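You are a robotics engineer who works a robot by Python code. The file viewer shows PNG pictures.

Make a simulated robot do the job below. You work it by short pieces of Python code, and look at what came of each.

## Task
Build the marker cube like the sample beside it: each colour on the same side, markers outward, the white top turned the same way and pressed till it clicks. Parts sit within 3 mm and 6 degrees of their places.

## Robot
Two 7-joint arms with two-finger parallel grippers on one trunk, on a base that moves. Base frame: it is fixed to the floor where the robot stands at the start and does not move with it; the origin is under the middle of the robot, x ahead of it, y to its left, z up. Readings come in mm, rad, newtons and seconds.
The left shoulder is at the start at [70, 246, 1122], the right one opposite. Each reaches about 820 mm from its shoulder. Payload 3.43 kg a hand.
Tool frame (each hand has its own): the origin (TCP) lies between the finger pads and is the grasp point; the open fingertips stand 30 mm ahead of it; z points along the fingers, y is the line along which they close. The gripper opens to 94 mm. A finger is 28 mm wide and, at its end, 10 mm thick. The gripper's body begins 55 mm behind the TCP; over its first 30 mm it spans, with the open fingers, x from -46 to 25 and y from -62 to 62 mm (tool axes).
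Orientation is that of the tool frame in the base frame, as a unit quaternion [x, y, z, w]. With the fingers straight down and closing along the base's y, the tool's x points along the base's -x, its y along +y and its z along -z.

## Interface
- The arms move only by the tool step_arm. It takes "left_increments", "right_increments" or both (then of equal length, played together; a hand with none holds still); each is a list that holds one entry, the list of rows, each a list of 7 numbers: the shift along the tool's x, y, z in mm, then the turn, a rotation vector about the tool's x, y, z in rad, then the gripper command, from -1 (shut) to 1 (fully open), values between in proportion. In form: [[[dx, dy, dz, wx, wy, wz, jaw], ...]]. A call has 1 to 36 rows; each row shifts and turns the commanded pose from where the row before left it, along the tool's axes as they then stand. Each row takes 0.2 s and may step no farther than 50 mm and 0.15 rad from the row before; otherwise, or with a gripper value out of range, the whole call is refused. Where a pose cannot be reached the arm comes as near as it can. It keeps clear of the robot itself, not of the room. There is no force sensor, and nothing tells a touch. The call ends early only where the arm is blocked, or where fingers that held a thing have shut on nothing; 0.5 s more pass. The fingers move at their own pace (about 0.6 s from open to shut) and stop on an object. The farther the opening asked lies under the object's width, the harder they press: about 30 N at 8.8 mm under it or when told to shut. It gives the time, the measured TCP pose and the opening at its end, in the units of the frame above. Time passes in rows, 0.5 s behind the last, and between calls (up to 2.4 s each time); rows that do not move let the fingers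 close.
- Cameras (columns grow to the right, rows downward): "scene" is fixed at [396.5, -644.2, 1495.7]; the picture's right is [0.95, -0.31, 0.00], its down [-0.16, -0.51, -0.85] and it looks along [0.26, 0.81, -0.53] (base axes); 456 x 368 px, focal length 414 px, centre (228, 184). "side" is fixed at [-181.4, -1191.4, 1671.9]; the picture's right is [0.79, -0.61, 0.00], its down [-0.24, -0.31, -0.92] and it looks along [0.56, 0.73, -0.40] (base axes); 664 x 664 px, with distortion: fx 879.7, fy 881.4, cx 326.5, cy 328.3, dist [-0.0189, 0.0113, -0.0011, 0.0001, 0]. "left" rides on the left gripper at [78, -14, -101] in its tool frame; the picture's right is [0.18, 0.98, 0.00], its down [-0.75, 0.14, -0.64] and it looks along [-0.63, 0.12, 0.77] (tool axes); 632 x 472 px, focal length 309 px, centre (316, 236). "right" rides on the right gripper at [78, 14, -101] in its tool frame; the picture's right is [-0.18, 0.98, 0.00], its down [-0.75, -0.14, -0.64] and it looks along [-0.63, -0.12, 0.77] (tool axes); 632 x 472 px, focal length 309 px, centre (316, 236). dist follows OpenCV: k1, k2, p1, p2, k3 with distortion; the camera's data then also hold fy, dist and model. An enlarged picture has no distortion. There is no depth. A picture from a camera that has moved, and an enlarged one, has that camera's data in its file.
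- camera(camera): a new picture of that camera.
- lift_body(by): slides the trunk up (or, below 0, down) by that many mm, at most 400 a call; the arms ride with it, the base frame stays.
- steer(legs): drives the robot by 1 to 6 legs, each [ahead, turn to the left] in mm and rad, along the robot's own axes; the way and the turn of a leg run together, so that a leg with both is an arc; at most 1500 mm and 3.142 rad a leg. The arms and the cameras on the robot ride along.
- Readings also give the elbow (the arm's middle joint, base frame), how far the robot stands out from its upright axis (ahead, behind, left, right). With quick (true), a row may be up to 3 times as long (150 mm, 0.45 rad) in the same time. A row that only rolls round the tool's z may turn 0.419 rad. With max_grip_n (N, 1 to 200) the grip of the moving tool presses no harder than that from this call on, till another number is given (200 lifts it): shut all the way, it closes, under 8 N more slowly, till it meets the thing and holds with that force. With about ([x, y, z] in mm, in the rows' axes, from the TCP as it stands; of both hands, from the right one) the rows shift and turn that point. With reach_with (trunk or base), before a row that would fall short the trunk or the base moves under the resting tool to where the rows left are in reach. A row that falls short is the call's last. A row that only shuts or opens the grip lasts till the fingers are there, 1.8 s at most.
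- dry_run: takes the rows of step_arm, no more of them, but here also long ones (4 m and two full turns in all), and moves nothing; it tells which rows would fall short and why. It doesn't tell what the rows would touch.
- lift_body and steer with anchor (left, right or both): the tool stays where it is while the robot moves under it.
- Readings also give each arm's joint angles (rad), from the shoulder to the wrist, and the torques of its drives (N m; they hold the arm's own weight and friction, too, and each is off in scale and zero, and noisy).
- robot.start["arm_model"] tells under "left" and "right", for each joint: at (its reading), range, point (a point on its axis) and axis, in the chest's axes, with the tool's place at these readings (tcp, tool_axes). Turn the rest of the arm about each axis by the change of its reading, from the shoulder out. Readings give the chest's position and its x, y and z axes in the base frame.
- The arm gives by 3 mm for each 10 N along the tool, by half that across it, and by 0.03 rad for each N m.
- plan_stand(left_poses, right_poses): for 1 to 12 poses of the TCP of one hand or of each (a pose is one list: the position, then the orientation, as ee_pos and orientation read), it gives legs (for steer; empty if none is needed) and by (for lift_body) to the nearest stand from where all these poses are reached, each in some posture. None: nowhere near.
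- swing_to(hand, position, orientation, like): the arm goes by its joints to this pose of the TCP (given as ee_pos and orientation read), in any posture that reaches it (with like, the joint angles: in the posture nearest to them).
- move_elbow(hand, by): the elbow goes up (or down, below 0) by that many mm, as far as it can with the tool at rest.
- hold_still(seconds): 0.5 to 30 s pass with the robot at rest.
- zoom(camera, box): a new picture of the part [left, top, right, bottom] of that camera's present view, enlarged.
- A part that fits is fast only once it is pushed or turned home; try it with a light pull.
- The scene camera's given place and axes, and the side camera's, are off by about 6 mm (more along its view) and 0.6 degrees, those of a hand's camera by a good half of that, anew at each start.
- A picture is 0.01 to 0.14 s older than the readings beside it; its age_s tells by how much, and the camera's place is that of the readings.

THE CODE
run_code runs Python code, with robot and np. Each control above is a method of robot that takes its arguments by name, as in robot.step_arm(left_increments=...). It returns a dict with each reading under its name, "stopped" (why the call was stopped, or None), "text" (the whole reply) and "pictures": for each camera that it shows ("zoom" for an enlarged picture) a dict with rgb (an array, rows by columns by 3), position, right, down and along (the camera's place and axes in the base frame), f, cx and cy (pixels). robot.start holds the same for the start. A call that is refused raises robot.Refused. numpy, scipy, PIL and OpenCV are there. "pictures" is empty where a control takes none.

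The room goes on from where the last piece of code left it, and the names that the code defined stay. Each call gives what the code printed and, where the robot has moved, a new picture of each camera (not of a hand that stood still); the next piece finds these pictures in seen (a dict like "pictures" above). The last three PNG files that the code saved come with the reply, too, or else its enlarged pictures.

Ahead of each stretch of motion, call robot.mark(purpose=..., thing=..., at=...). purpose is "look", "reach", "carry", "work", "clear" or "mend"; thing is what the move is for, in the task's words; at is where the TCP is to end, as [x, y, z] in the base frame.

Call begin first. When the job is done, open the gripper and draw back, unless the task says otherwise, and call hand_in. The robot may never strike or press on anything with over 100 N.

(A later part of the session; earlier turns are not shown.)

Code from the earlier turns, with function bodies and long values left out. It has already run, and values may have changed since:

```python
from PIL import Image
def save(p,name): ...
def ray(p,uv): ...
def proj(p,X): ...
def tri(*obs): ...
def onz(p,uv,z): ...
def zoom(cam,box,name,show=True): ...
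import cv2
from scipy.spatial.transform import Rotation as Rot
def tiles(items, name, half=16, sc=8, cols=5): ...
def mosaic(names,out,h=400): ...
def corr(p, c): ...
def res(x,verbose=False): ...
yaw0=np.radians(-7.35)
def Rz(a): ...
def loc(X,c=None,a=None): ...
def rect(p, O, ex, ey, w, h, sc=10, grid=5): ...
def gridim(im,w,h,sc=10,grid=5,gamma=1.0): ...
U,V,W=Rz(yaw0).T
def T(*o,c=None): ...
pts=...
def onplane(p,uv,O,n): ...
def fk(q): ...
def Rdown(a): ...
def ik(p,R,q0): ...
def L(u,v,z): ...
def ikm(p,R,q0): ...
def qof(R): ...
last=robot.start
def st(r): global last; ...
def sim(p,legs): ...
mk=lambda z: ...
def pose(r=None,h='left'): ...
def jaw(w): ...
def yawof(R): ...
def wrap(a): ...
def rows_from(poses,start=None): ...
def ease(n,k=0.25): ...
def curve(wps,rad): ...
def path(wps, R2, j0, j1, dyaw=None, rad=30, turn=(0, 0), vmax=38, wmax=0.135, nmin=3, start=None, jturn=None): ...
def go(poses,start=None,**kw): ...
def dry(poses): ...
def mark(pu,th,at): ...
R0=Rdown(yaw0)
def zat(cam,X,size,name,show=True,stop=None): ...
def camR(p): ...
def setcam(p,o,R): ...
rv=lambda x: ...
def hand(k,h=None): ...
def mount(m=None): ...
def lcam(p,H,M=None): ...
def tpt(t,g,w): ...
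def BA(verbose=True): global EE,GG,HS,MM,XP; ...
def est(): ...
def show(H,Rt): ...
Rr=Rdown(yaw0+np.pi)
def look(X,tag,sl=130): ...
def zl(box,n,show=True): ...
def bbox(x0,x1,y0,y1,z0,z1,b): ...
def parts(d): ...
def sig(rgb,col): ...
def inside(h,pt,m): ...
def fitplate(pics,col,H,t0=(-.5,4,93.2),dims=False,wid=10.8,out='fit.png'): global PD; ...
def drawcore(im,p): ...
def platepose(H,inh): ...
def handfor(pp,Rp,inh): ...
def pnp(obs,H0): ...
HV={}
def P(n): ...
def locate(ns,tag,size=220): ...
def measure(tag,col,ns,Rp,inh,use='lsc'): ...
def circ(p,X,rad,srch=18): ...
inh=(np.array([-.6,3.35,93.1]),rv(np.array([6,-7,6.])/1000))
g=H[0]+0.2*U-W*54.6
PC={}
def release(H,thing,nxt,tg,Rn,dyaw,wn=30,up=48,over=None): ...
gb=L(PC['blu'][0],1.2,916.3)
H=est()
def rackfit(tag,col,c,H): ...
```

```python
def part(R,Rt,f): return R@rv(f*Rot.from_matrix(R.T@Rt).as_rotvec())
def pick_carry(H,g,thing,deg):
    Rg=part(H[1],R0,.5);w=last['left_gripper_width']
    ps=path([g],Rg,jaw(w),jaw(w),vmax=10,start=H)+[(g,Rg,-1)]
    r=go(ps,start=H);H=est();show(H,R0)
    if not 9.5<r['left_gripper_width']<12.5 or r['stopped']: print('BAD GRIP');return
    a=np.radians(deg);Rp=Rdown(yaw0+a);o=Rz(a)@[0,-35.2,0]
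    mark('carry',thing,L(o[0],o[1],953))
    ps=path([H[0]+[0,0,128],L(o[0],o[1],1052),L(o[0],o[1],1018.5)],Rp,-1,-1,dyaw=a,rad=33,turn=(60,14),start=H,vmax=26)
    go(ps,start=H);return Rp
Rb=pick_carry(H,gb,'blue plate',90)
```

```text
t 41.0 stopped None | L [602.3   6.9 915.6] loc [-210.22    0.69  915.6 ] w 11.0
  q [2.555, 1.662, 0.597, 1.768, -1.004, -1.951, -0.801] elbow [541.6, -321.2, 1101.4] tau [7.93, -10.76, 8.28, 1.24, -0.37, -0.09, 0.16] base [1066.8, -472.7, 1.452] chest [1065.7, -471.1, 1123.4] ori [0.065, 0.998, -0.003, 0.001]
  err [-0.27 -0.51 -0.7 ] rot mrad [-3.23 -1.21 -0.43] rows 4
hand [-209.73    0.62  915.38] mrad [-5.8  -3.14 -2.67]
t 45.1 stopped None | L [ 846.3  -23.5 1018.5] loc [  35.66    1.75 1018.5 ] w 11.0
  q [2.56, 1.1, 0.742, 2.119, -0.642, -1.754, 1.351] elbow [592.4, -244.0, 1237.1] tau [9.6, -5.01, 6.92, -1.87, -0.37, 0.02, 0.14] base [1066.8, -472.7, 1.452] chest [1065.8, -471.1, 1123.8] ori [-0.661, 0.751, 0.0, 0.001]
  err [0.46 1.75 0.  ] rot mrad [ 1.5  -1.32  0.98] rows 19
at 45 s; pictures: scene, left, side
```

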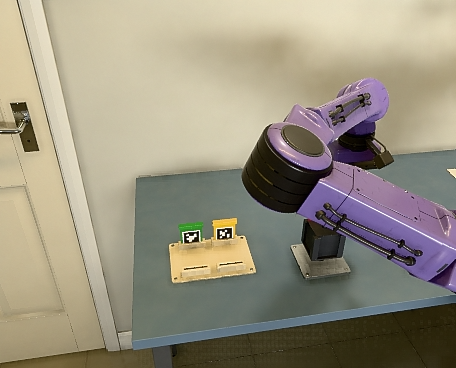

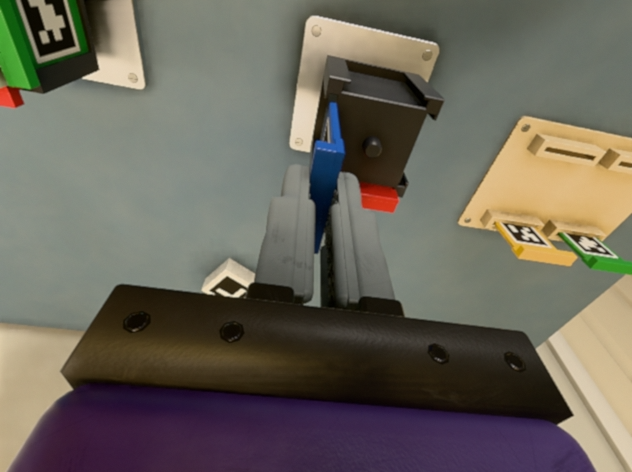

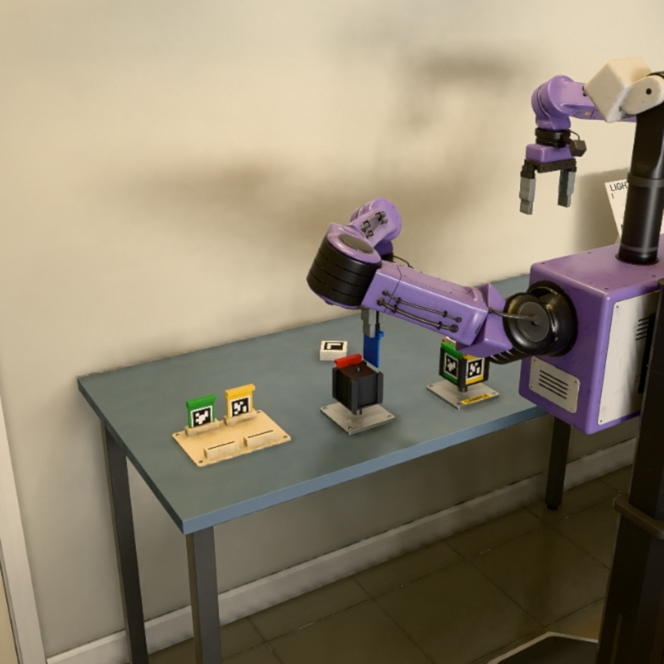

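```python
inh=(np.array([0,3.5,93.]),np.eye(3))
H,i2=measure('9','blue',['cR','cF','cB','peg'],Rb,inh)
zl([305,75,365,120],'l9z');
```

```text
pnp res [ 0.2  0.2 -0.2 -0.7 -0.2 -0.1  0.2  0.6] shift [-0.34  0.26 -0.5 ] [ 0.2   0.36 -0.24]
hand [  35.75    1.51 1019.27] mrad [ 1.03 -1.2   0.65]
n [94, 142, 0] rms 1.22 in tool [ 0.03  4.79 92.48] mrad [-7.59  1.58 -1.27]
plate:
hand [ 31.07   1.57 926.78] mrad [-0.55  6.39  1.92]
at 45 s; pictures: t.png, fit.png, l9z.png
```

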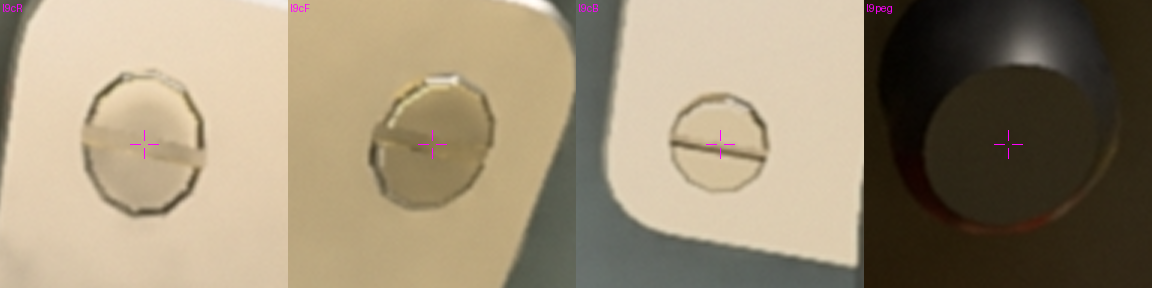

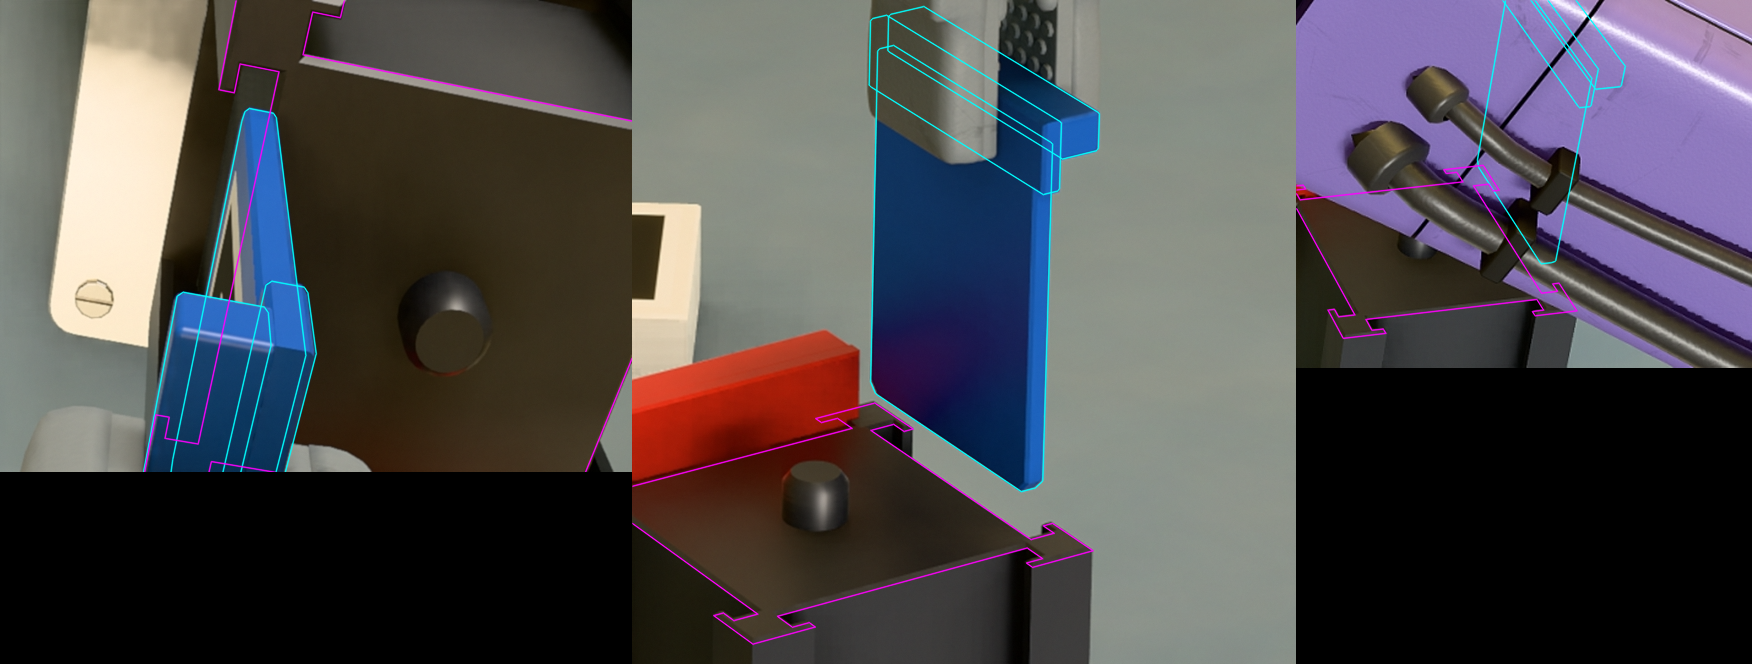

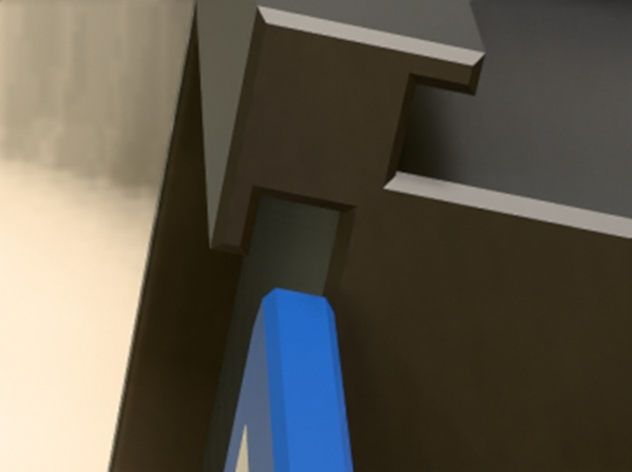

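```python
def tomouth(H,i2,Rp,deg,z=921.0,fr=.6,ga=.8):
    pp,Rq=platepose(H,i2);o=Rz(np.radians(deg))@[0,-31.45,0];t=L(o[0],o[1],z)
    ax=Rp[:,0];t=t+ax*((pp-t)@ax)*(1-ga)
    g,Rg=handfor(t,part(Rq,Rp,fr),i2)
    return go(path([g],Rg,-1,-1,start=H,nmin=3),start=H)
inh=i2
r=tomouth(H,i2,Rb,90)
```

```text
t 46.1 stopped None | L [ 845.5  -24.9 1013.6] loc [  35.05    0.26 1013.6 ] w 11.0
  q [2.555, 1.11, 0.733, 2.131, -0.663, -1.742, 1.351] elbow [591.4, -244.5, 1231.3] tau [9.63, -5.22, 7.12, -1.84, -0.36, -0.01, 0.13] base [1066.8, -472.7, 1.452] chest [1065.7, -471.0, 1123.8] ori [-0.661, 0.751, 0.001, 0.001]
  err [-0.73  0.05  0.1 ] rot mrad [1.46 5.21 1.49] rows 3
at 46 s; pictures: scene, left, side
```

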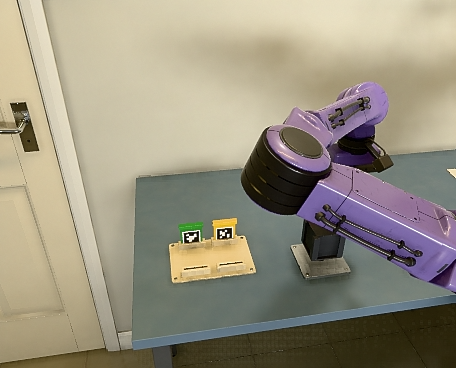

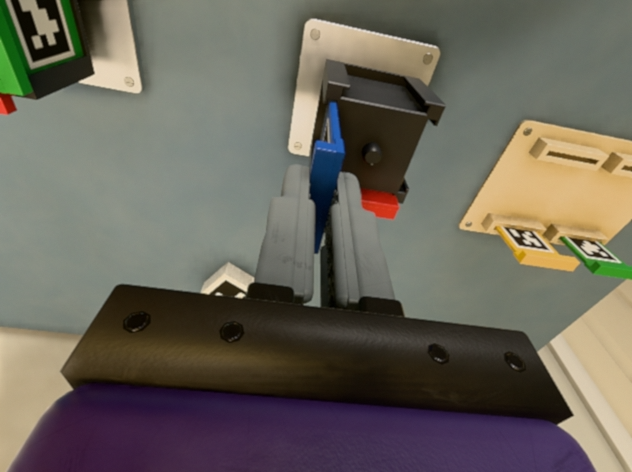

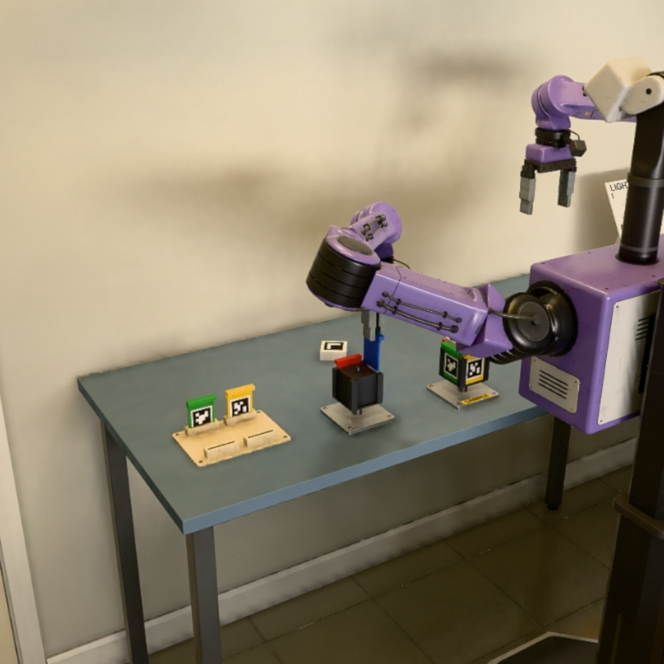

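```python
H,i2=measure('10','blue',['cR','cF','cB','peg'],Rb,inh,use='ls')
zl([305,80,365,125],'lz');
```

```text
pnp res [ 0.4 -0.  -0.5 -0.3 -0.2 -0.2  0.1  0.2] shift [ 0.54 -0.19  0.31] [0.57 0.49 0.05]
hand [  35.23   -0.   1013.09] mrad [ 0.67 -1.06  0.47]
n [95, 140] rms 1.38 in tool [ 0.21  4.63 92.49] mrad [-5.98  2.13 -0.42]
plate:
hand [ 30.7   -0.15 920.59] mrad [-1.46  4.92  0.89]
at 46 s; pictures: t.png, fit.png, lz.png
```

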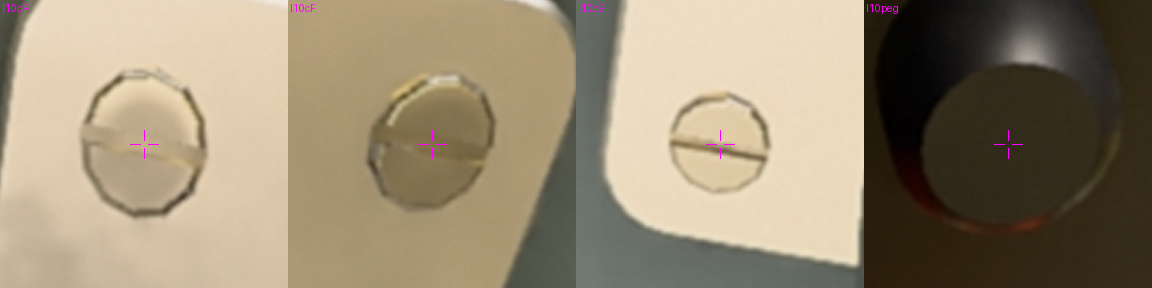

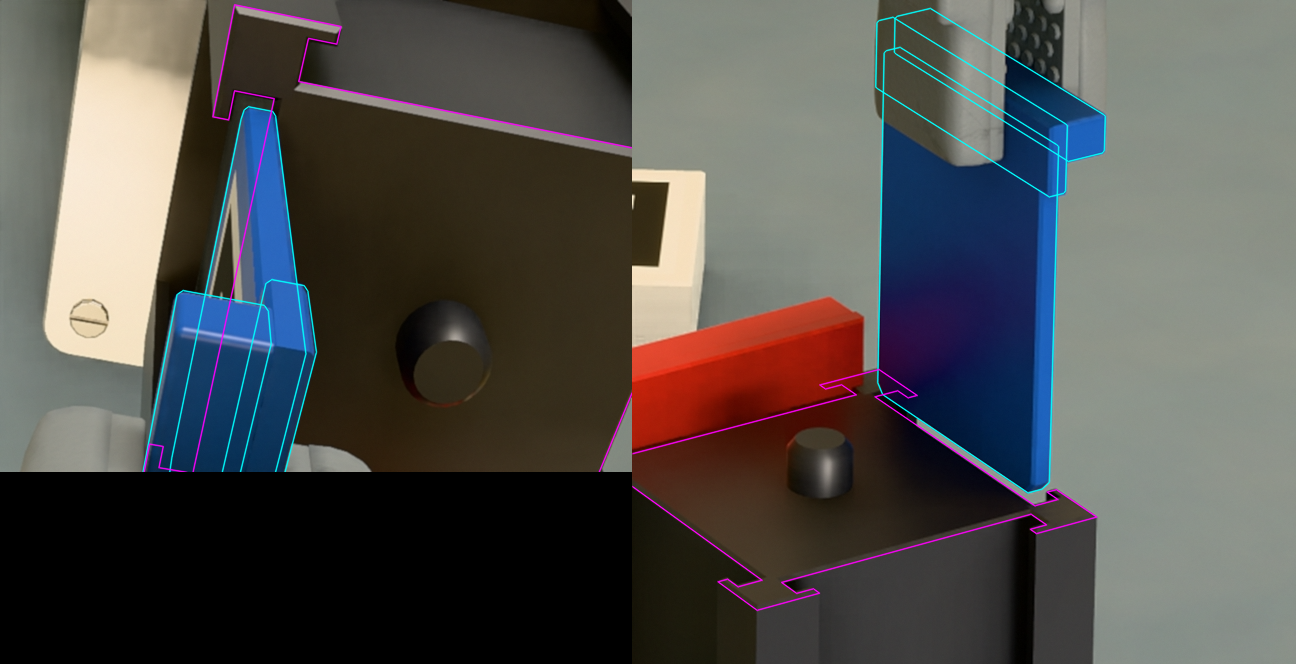

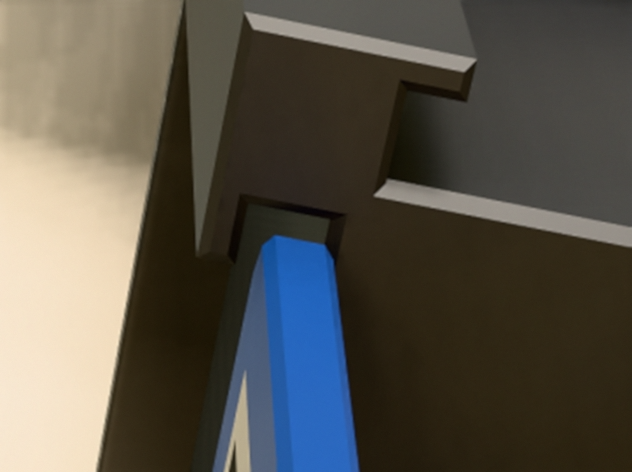

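```python
def insert(H,d,col,ns,Rp,deg,inh,tag):
    mark('work',col+' plate',H[0]+d-W*61)
    ps=[(H[0]+d-W*.1,H[1],-1),(H[0]+d-W*1,H[1],-1),(H[0]+d-W*3.5,H[1],-1),(H[0]+d-W*7,H[1],-1)]
    z0=platepose(H,inh)[0][2]
    go(ps,start=H)
    H=locate(ns,tag);pp,Rq=platepose(H,inh);show((pp,Rq),Rp)
    zl([280,80,410,178],'l'+tag,False);zat('side',pp+[0,0,30],62,'s'+tag,False)
    i2=fitplate(['l'+tag,'s'+tag],col,H,t0=inh[0])
    if pp[2]>z0-5.2 or abs(i2[0][2]-inh[0][2])>1.2 or last['stopped']: print('NOT IN');return H
    o=Rz(np.radians(deg))@[0,-31.5,0]
    g=H[0]+.6*(L(o[0],o[1],pp[2])-pp)+W*(858.6-pp[2])
    go(path([g],H[1],-1,-1,start=H,vmax=10),start=H)
    H=est();show(H,Rp);show(platepose(H,inh),Rp)
    zat('side',L(0,0,910),80,'s'+tag+'e');return H
H=insert(H,0.8*U+0.1*V,'blue',['cR','cF','cB','peg'],Rb,90,i2,'11')
```

```text
t 47.2 stopped None | L [ 846.6  -23.7 1005.3] loc [  35.98    1.59 1005.3 ] w 11.0
  q [2.539, 1.105, 0.73, 2.133, -0.682, -1.719, 1.344] elbow [592.5, -241.6, 1230.2] tau [9.79, -6.05, 7.24, -2.37, -0.4, 0.06, 0.12] base [1066.8, -472.7, 1.452] chest [1065.7, -471.2, 1123.8] ori [-0.661, 0.751, 0.0, 0.0]
  err [-0.04  1.49 -0.79] rot mrad [-0.67  1.06  0.51] rows 4
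pnp res [ 0.1 -0.1  0.1 -0.7 -0.3  0.1 -0.   0.3] shift [ 0.93 -0.59 -0.53] [ 0.42  1.07 -0.36]
hand [ 31.58   0.23 913.4 ] mrad [-3.91  5.49  0.58]
n [92, 107] rms 2.02 in tool [ 0.15  4.63 92.34] mrad [-6.03  1.73 -0.01]
t 48.8 stopped None | L [846.9 -24.7 952.2] loc [ 36.41   0.64 952.2 ] w 11.0
  q [2.414, 1.129, 0.709, 2.166, -0.867, -1.588, 1.323] elbow [589.6, -230.4, 1214.7] tau [8.49, -4.65, 5.74, -0.44, -0.12, 0.38, 0.14] base [1066.8, -472.7, 1.452] chest [1065.9, -471.4, 1123.9] ori [-0.66, 0.751, 0.002, 0.001]
  err [0.29 0.17 1.11] rot mrad [ 5.92  2.18 -0.69] rows 7
hand [ 36.04   0.59 952.3 ] mrad [ 4.97  1.21 -0.24]
hand [ 31.3    0.85 859.82] mrad [2.85 7.19 0.2 ]
at 49 s; pictures: scene, left, side, t.png, fit.png, s11e.png
```

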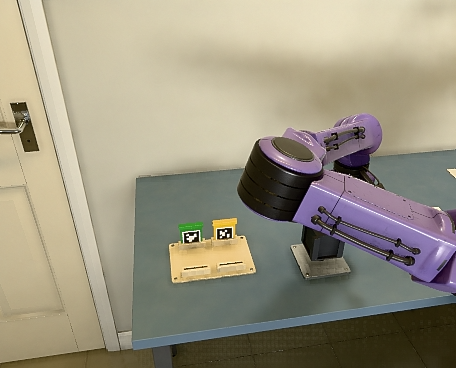

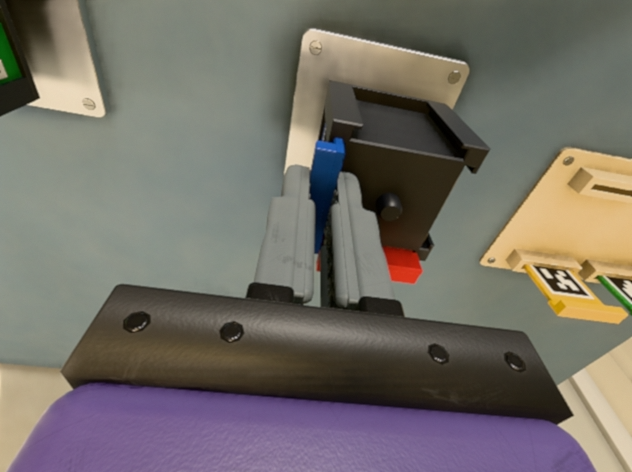

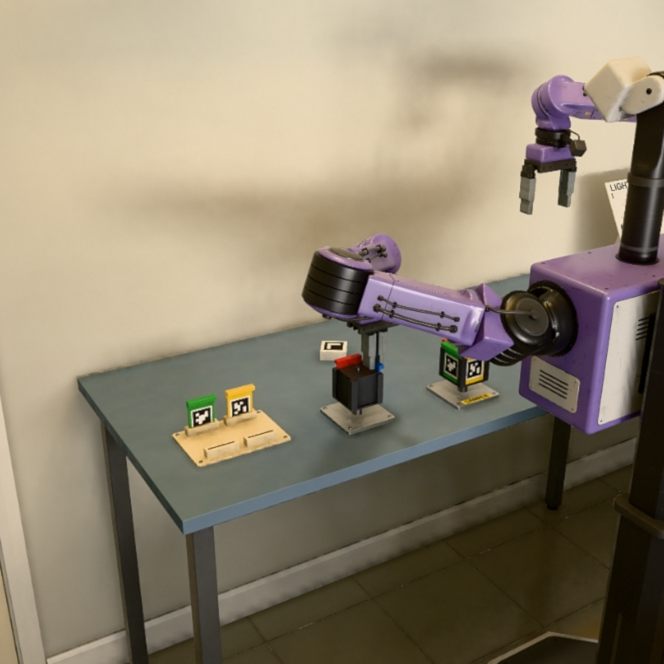

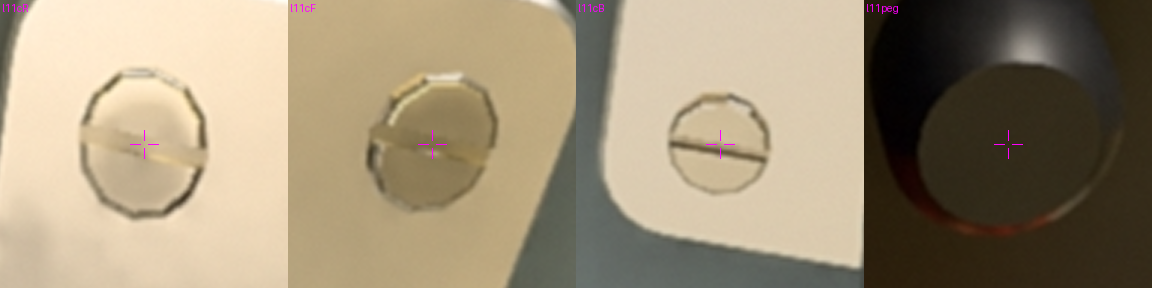

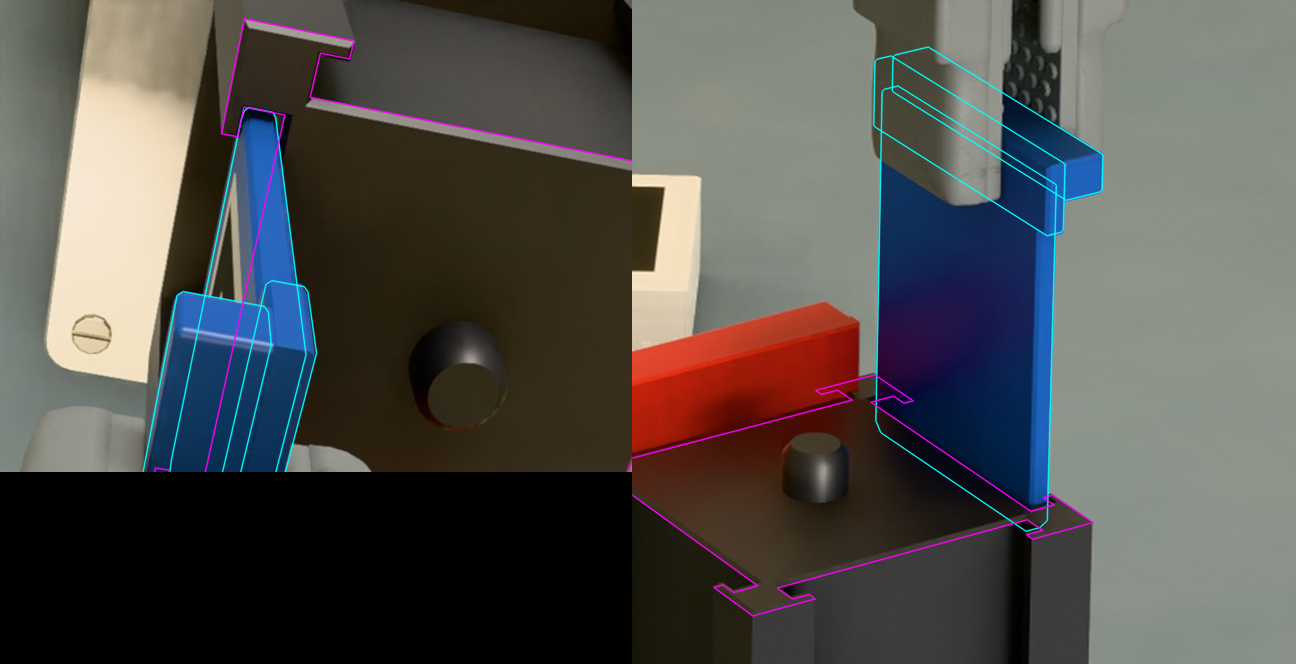

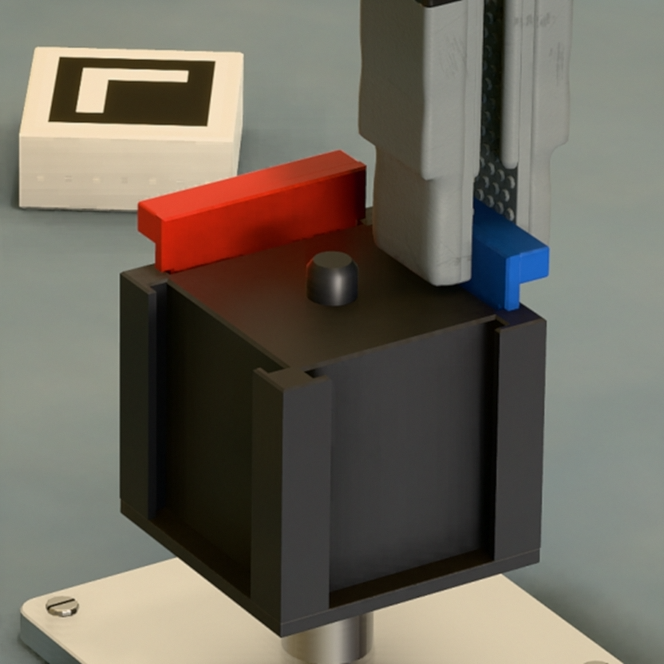

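```python
gg=L(PC['grn'][0],91.2,916.5)
r=release(H,'blue plate','green plate',gg,R0,-np.pi/2,wn=32)
H=est();show(H,R0);rackfit('12','green',PC['grn'],H)
```

```text
t 50.2 stopped None | L [847.4 -25.3 973.7] loc [ 36.98   0.11 973.7 ] w 25.0
  q [2.473, 1.124, 0.712, 2.161, -0.796, -1.639, 1.332] elbow [595.5, -234.8, 1223.5] tau [9.55, -5.52, 7.16, -1.52, -0.26, -0.13, 0.08] base [1066.8, -472.7, 1.452] chest [1065.9, -471.1, 1123.8] ori [-0.66, 0.751, 0.001, 0.002]
  err [ 0.94 -0.49 -0.6 ] rot mrad [-0.65 -2.35 -0.3 ] rows 3
t 53.8 stopped None | L [534.6 107.9 940.1] loc [-290.29   92.2   940.1 ] w 31.2
  q [2.065, 1.21, 0.874, 1.11, -0.784, -1.737, -1.218] elbow [581.4, -222.1, 1164.1] tau [12.69, -6.13, 6.96, -0.88, -0.44, 0.0, 0.18] base [1066.8, -472.7, 1.452] chest [1065.8, -470.8, 1122.9] ori [0.061, 0.998, 0.0, -0.001]
  err [-0.34  1.   -0.4 ] rot mrad [-0.13  2.    6.19] rows 16
hand [-290.62   91.86  939.17] mrad [0.3  1.78 4.87]
at 54 s; pictures: scene, left, side, fit.png
```

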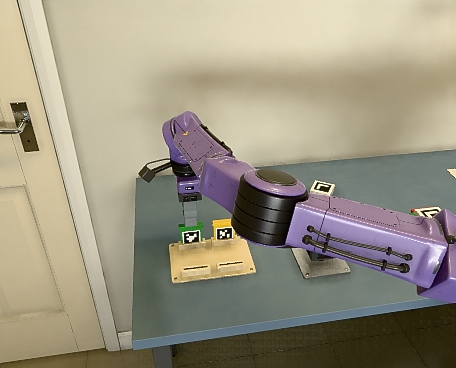

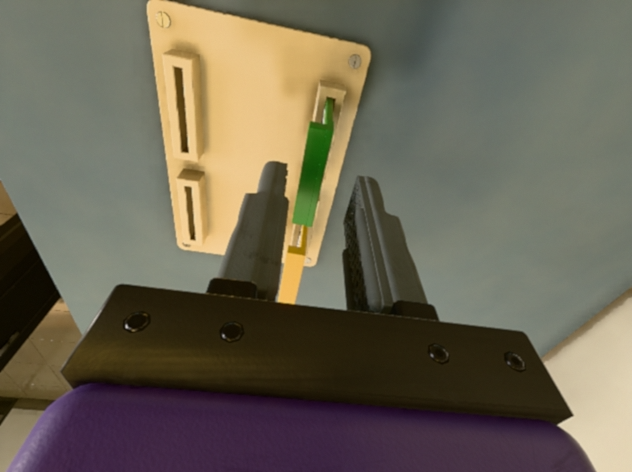

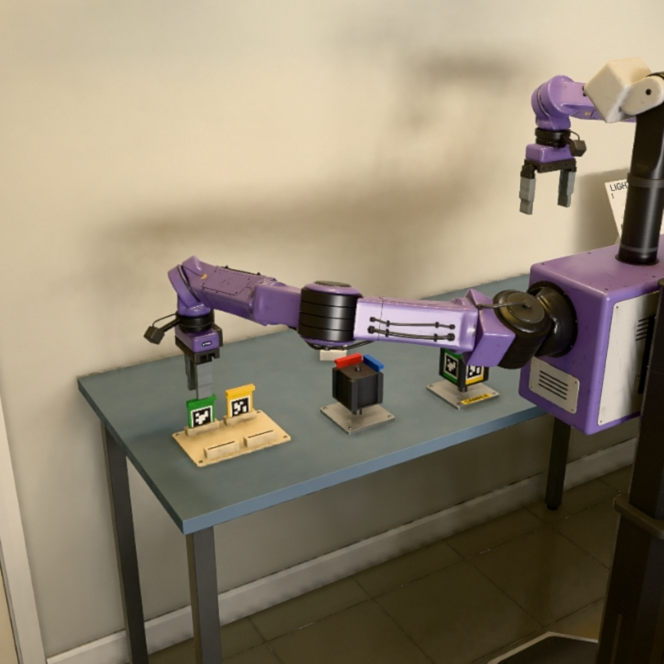

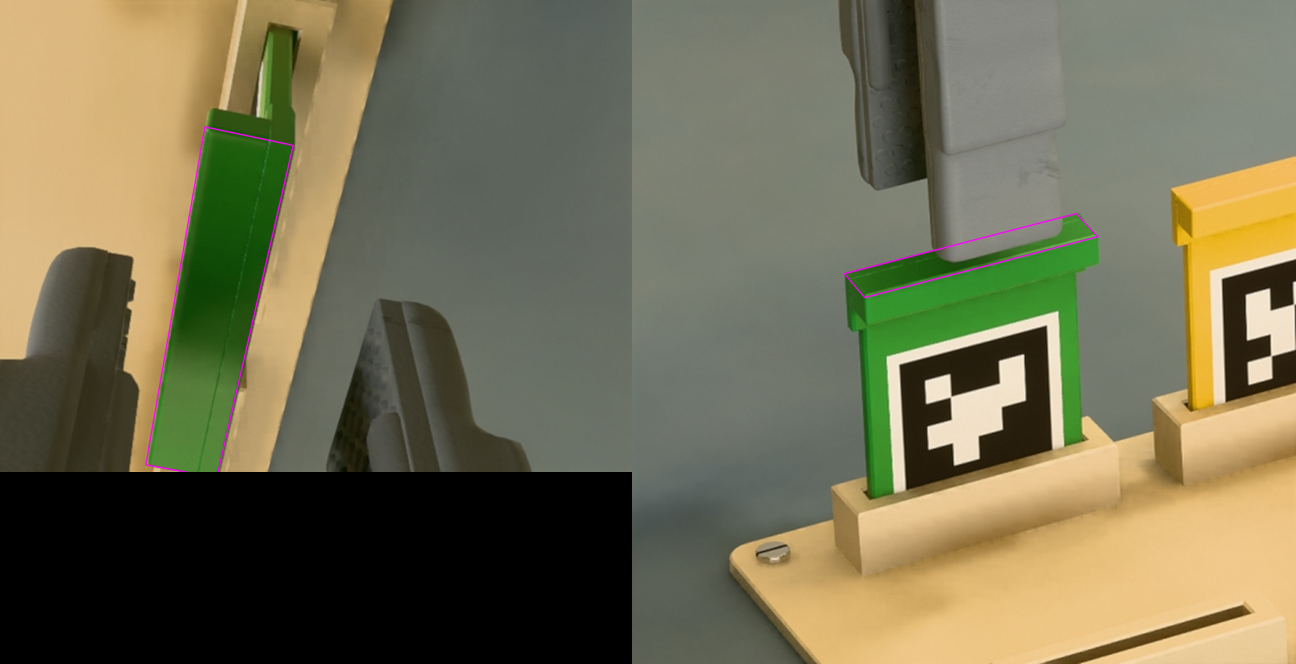

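```python
H=est()
Rg_=pick_carry(H,gg,'green plate',-90)
```

```text
t 55.3 stopped None | L [535.4 104.4 916.4] loc [-289.05   88.83  916.4 ] w 10.9
  q [2.032, 1.216, 0.859, 1.126, -0.806, -1.667, -1.241] elbow [581.4, -224.2, 1157.8] tau [12.01, -6.19, 6.85, -1.46, -0.39, -0.09, 0.16] base [1066.8, -472.7, 1.452] chest [1065.7, -470.9, 1122.9] ori [0.061, 0.998, 0.0, -0.001]
  err [ 0.9  -2.37 -0.1 ] rot mrad [-0.28  1.1   3.76] rows 4
hand [-289.21   88.82  916.8 ] mrad [0.9  0.8  4.38]
t 59.7 stopped None | L [ 776.7  -15.8 1017.6] loc [ -34.35    0.49 1017.6 ] w 10.8
  q [2.351, 1.368, 0.993, 2.072, -0.654, -2.063, -1.787] elbow [560.3, -268.6, 1168.7] tau [9.13, -6.1, 7.86, -0.91, -0.41, -0.01, 0.11] base [1066.8, -472.7, 1.452] chest [1065.7, -471.0, 1123.0] ori [0.752, 0.659, -0.004, 0.001]
  err [ 0.85  0.49 -0.9 ] rot mrad [-7.33  3.78 -3.35] rows 20
at 60 s; pictures: scene, left, side
```

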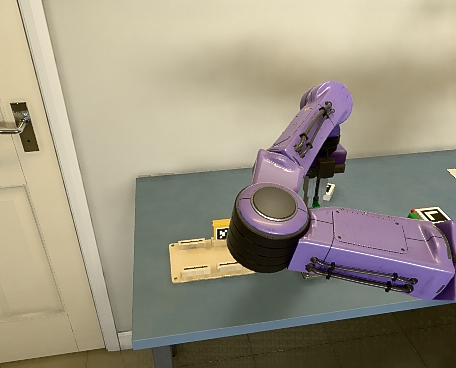

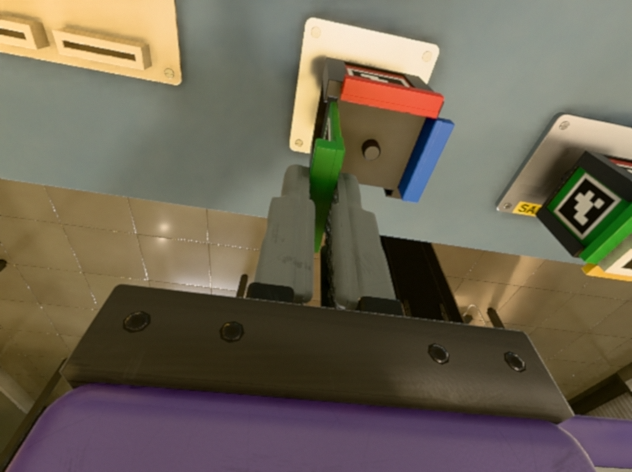

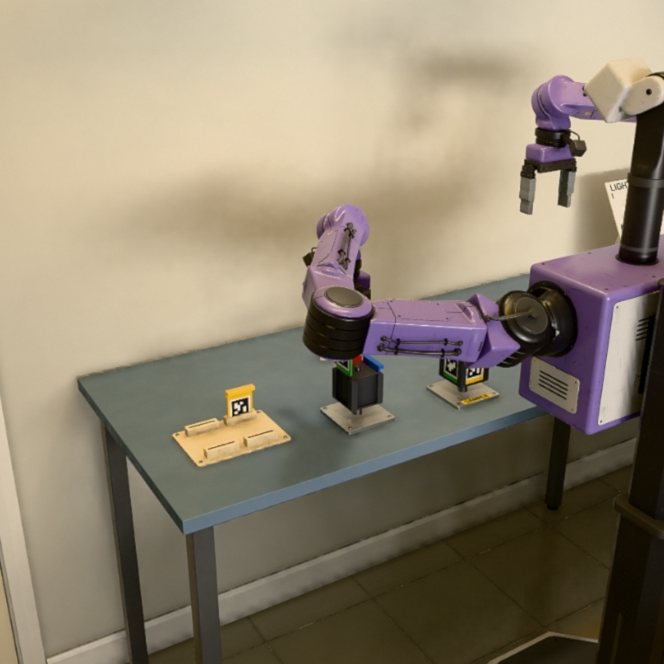

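```python
inh=(np.array([0,4,93.]),np.eye(3))
H,i2=measure('13','green',['cL','cB','cF','peg'],Rg_,inh)
zl([305,75,365,120],'lz');
```

```text
pnp res [ 0.3 -0.1  0.3 -0.3 -0.2  0.7 -0.5 -0. ] shift [-0.07 -1.03 -0.43] [-0.2   0.02 -0.07]
hand [ -35.49    0.36 1018.11] mrad [-6.47  2.17 -2.91]
n [97, 77, 0] rms 1.51 in tool [ 0.56  5.13 92.6 ] mrad [-13.46  -2.67  -0.99]
plate:
hand [-30.57   0.31 925.5 ] mrad [ -9.16 -11.28  -1.87]
at 60 s; pictures: t.png, fit.png, lz.png
```

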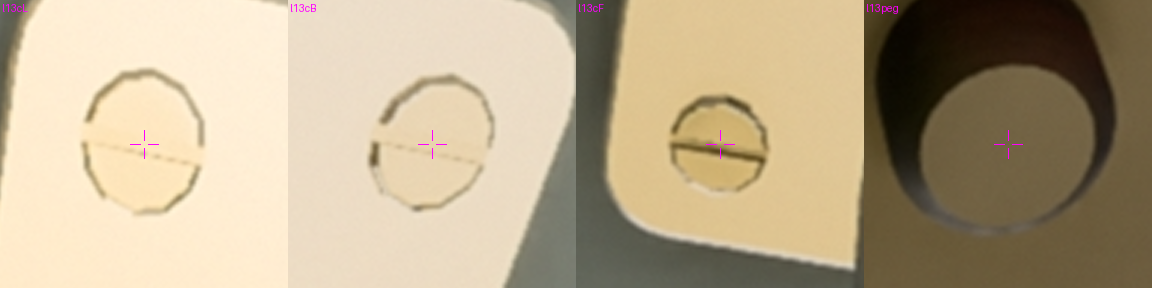

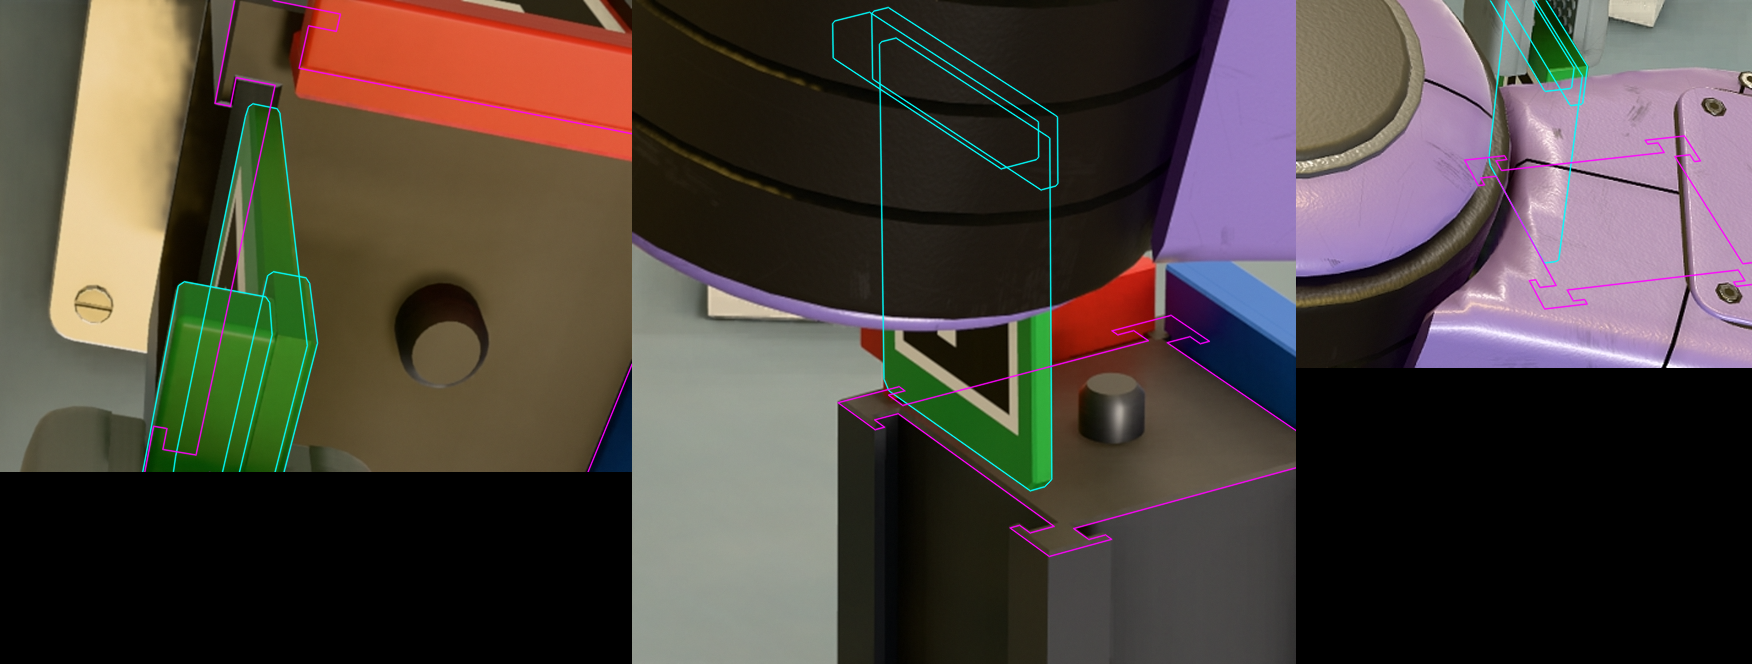

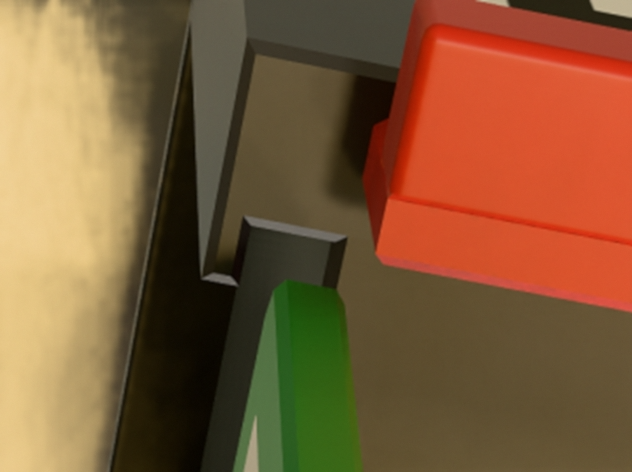

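```python
inh=i2
r=tomouth(H,i2,Rg_,-90,z=921.3,fr=.7)
```

```text
t 60.6 stopped None | L [ 775.5  -16.9 1014.2] loc [ -35.4    -0.76 1014.2 ] w 10.8
  q [2.347, 1.382, 0.991, 2.084, -0.675, -2.051, -1.794] elbow [558.8, -270.6, 1165.9] tau [8.56, -6.02, 7.46, -0.88, -0.41, -0.02, 0.12] base [1066.8, -472.7, 1.452] chest [1065.8, -471.0, 1123.0] ori [0.752, 0.659, 0.001, -0.001]
  err [ 0.24 -0.27  0.26] rot mrad [ 2.88 -9.89 -1.8 ] rows 3
at 61 s; pictures: scene, left, side
```

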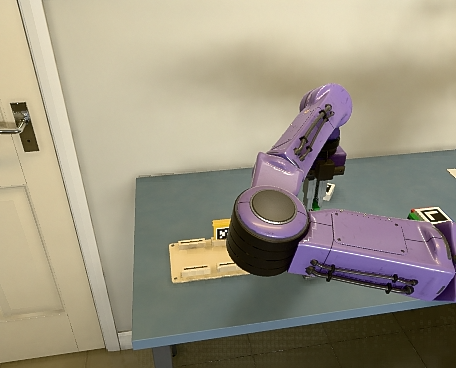

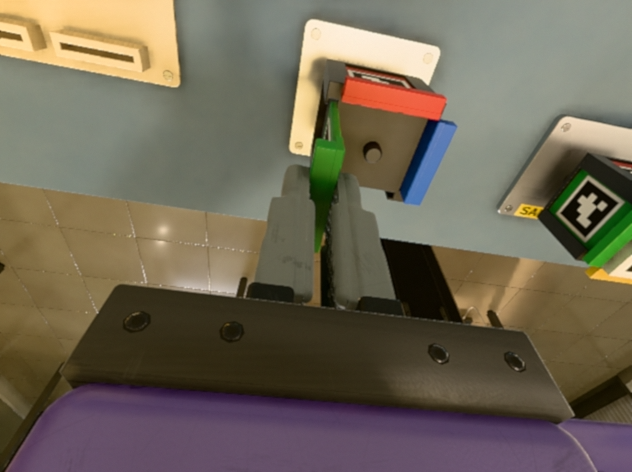

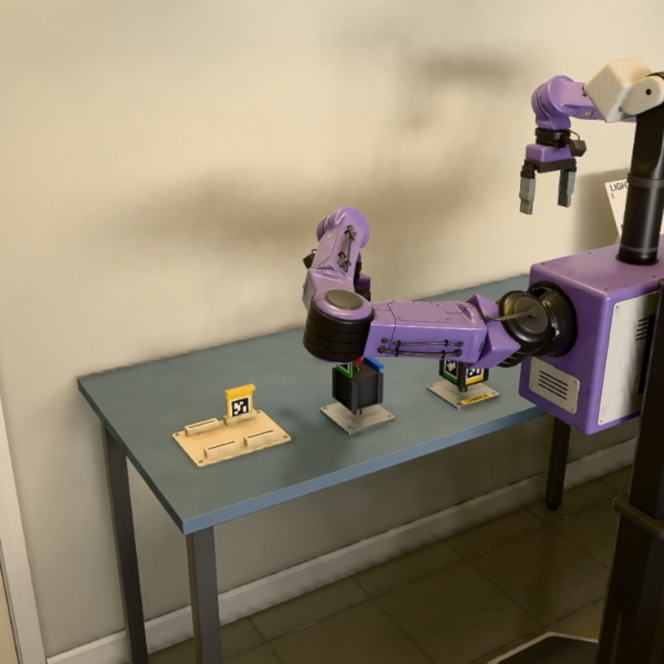

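```python
H,i2=measure('14','green',['cL','cB','cF','peg'],Rg_,inh,use='ls')
zl([305,80,365,125],'lz');
```

```text
pnp res [ 0.4 -0.2 -0.1 -0.2  0.1  0.5 -0.5  0. ] shift [-0.17 -0.76  0.07] [-0.2  -0.04 -0.03]
hand [ -36.2    -0.52 1014.59] mrad [ 2.18 -0.12 -3.23]
n [98, 73] rms 1.43 in tool [ 0.46  5.13 92.83] mrad [-13.    -2.6   -0.19]
plate:
hand [-31.06   0.13 921.76] mrad [ -0.44 -13.12  -3.05]
at 61 s; pictures: t.png, fit.png, lz.png
```

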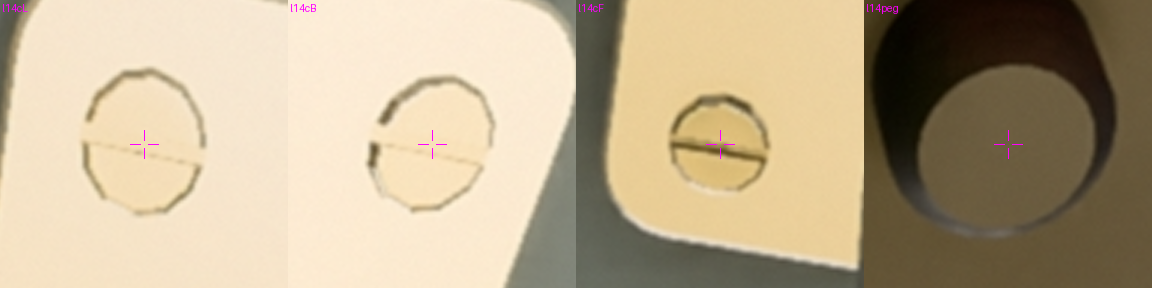

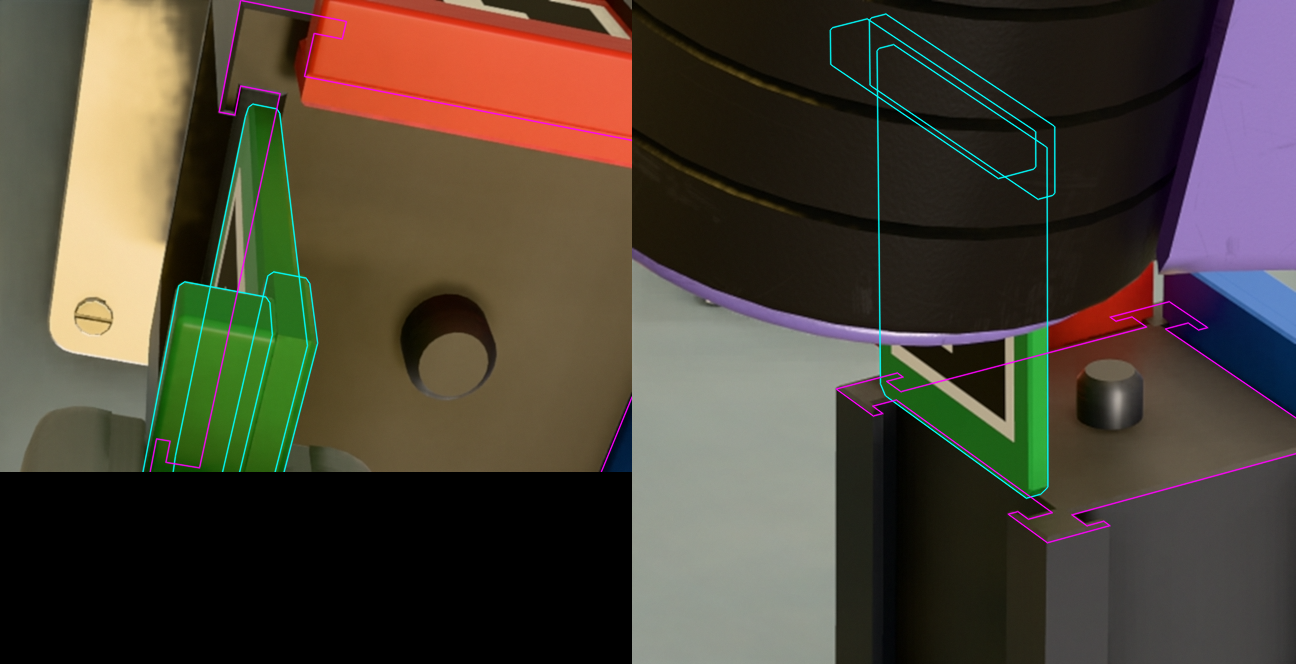

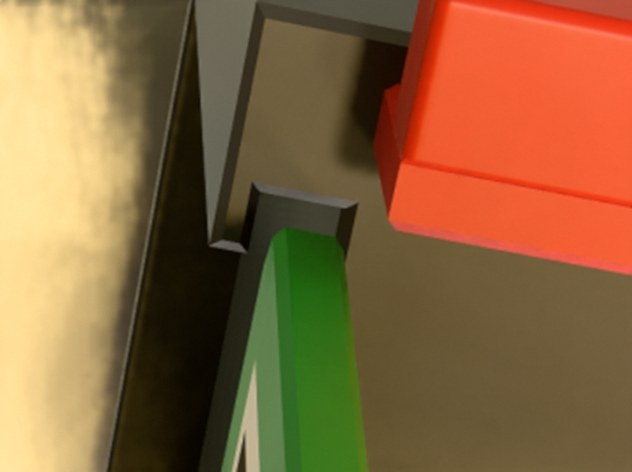

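```python
H=insert(H,-0.5*U-0.7*W,'green',['cL','cB','cF','peg'],Rg_,-90,i2,'15')
```

```text
t 61.8 stopped None | L [ 774.5  -14.8 1007. ] loc [ -36.66    1.2  1007.  ] w 10.8
  q [2.334, 1.384, 0.984, 2.089, -0.702, -2.026, -1.805] elbow [561.0, -268.9, 1164.0] tau [8.85, -5.84, 7.65, -0.48, -0.22, -0.03, 0.12] base [1066.8, -472.7, 1.452] chest [1065.6, -471.1, 1123.0] ori [0.751, 0.66, 0.0, -0.002]
  err [0.04 1.71 0.11] rot mrad [0.47 3.12 2.7 ] rows 4
pnp res [ 0.5  0.2  0.1 -0.2 -0.1  0.2 -0.5 -0.1] shift [-1.19  0.15  0.03] [-0.94 -0.41  0.08]
hand [-30.79   0.42 914.53] mrad [ -0.37 -11.6   -1.69]
n [96, 76] rms 1.77 in tool [ 0.31  4.81 92.97] mrad [-9.26 -3.38  3.64]
t 63.5 stopped None | L [775.6 -15.8 950.9] loc [-35.44   0.34 950.9 ] w 10.8
  q [2.238, 1.405, 0.927, 2.115, -0.89, -1.857, -1.89] elbow [554.4, -271.3, 1152.1] tau [7.95, -4.48, 6.17, -1.41, -1.02, -0.73, 0.03] base [1066.8, -472.7, 1.452] chest [1067.2, -470.2, 1122.3] ori [0.751, 0.661, -0.001, -0.002]
  err [ 0.77  0.83 -0.54] rot mrad [-1.09  2.92  2.84] rows 7
hand [-34.66   0.28 951.66] mrad [ 0.43  3.73 -0.73]
hand [-29.88   0.78 858.81] mrad [-2.17 -9.27 -0.54]
at 64 s; pictures: scene, left, side, t.png, fit.png, s15e.png
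```

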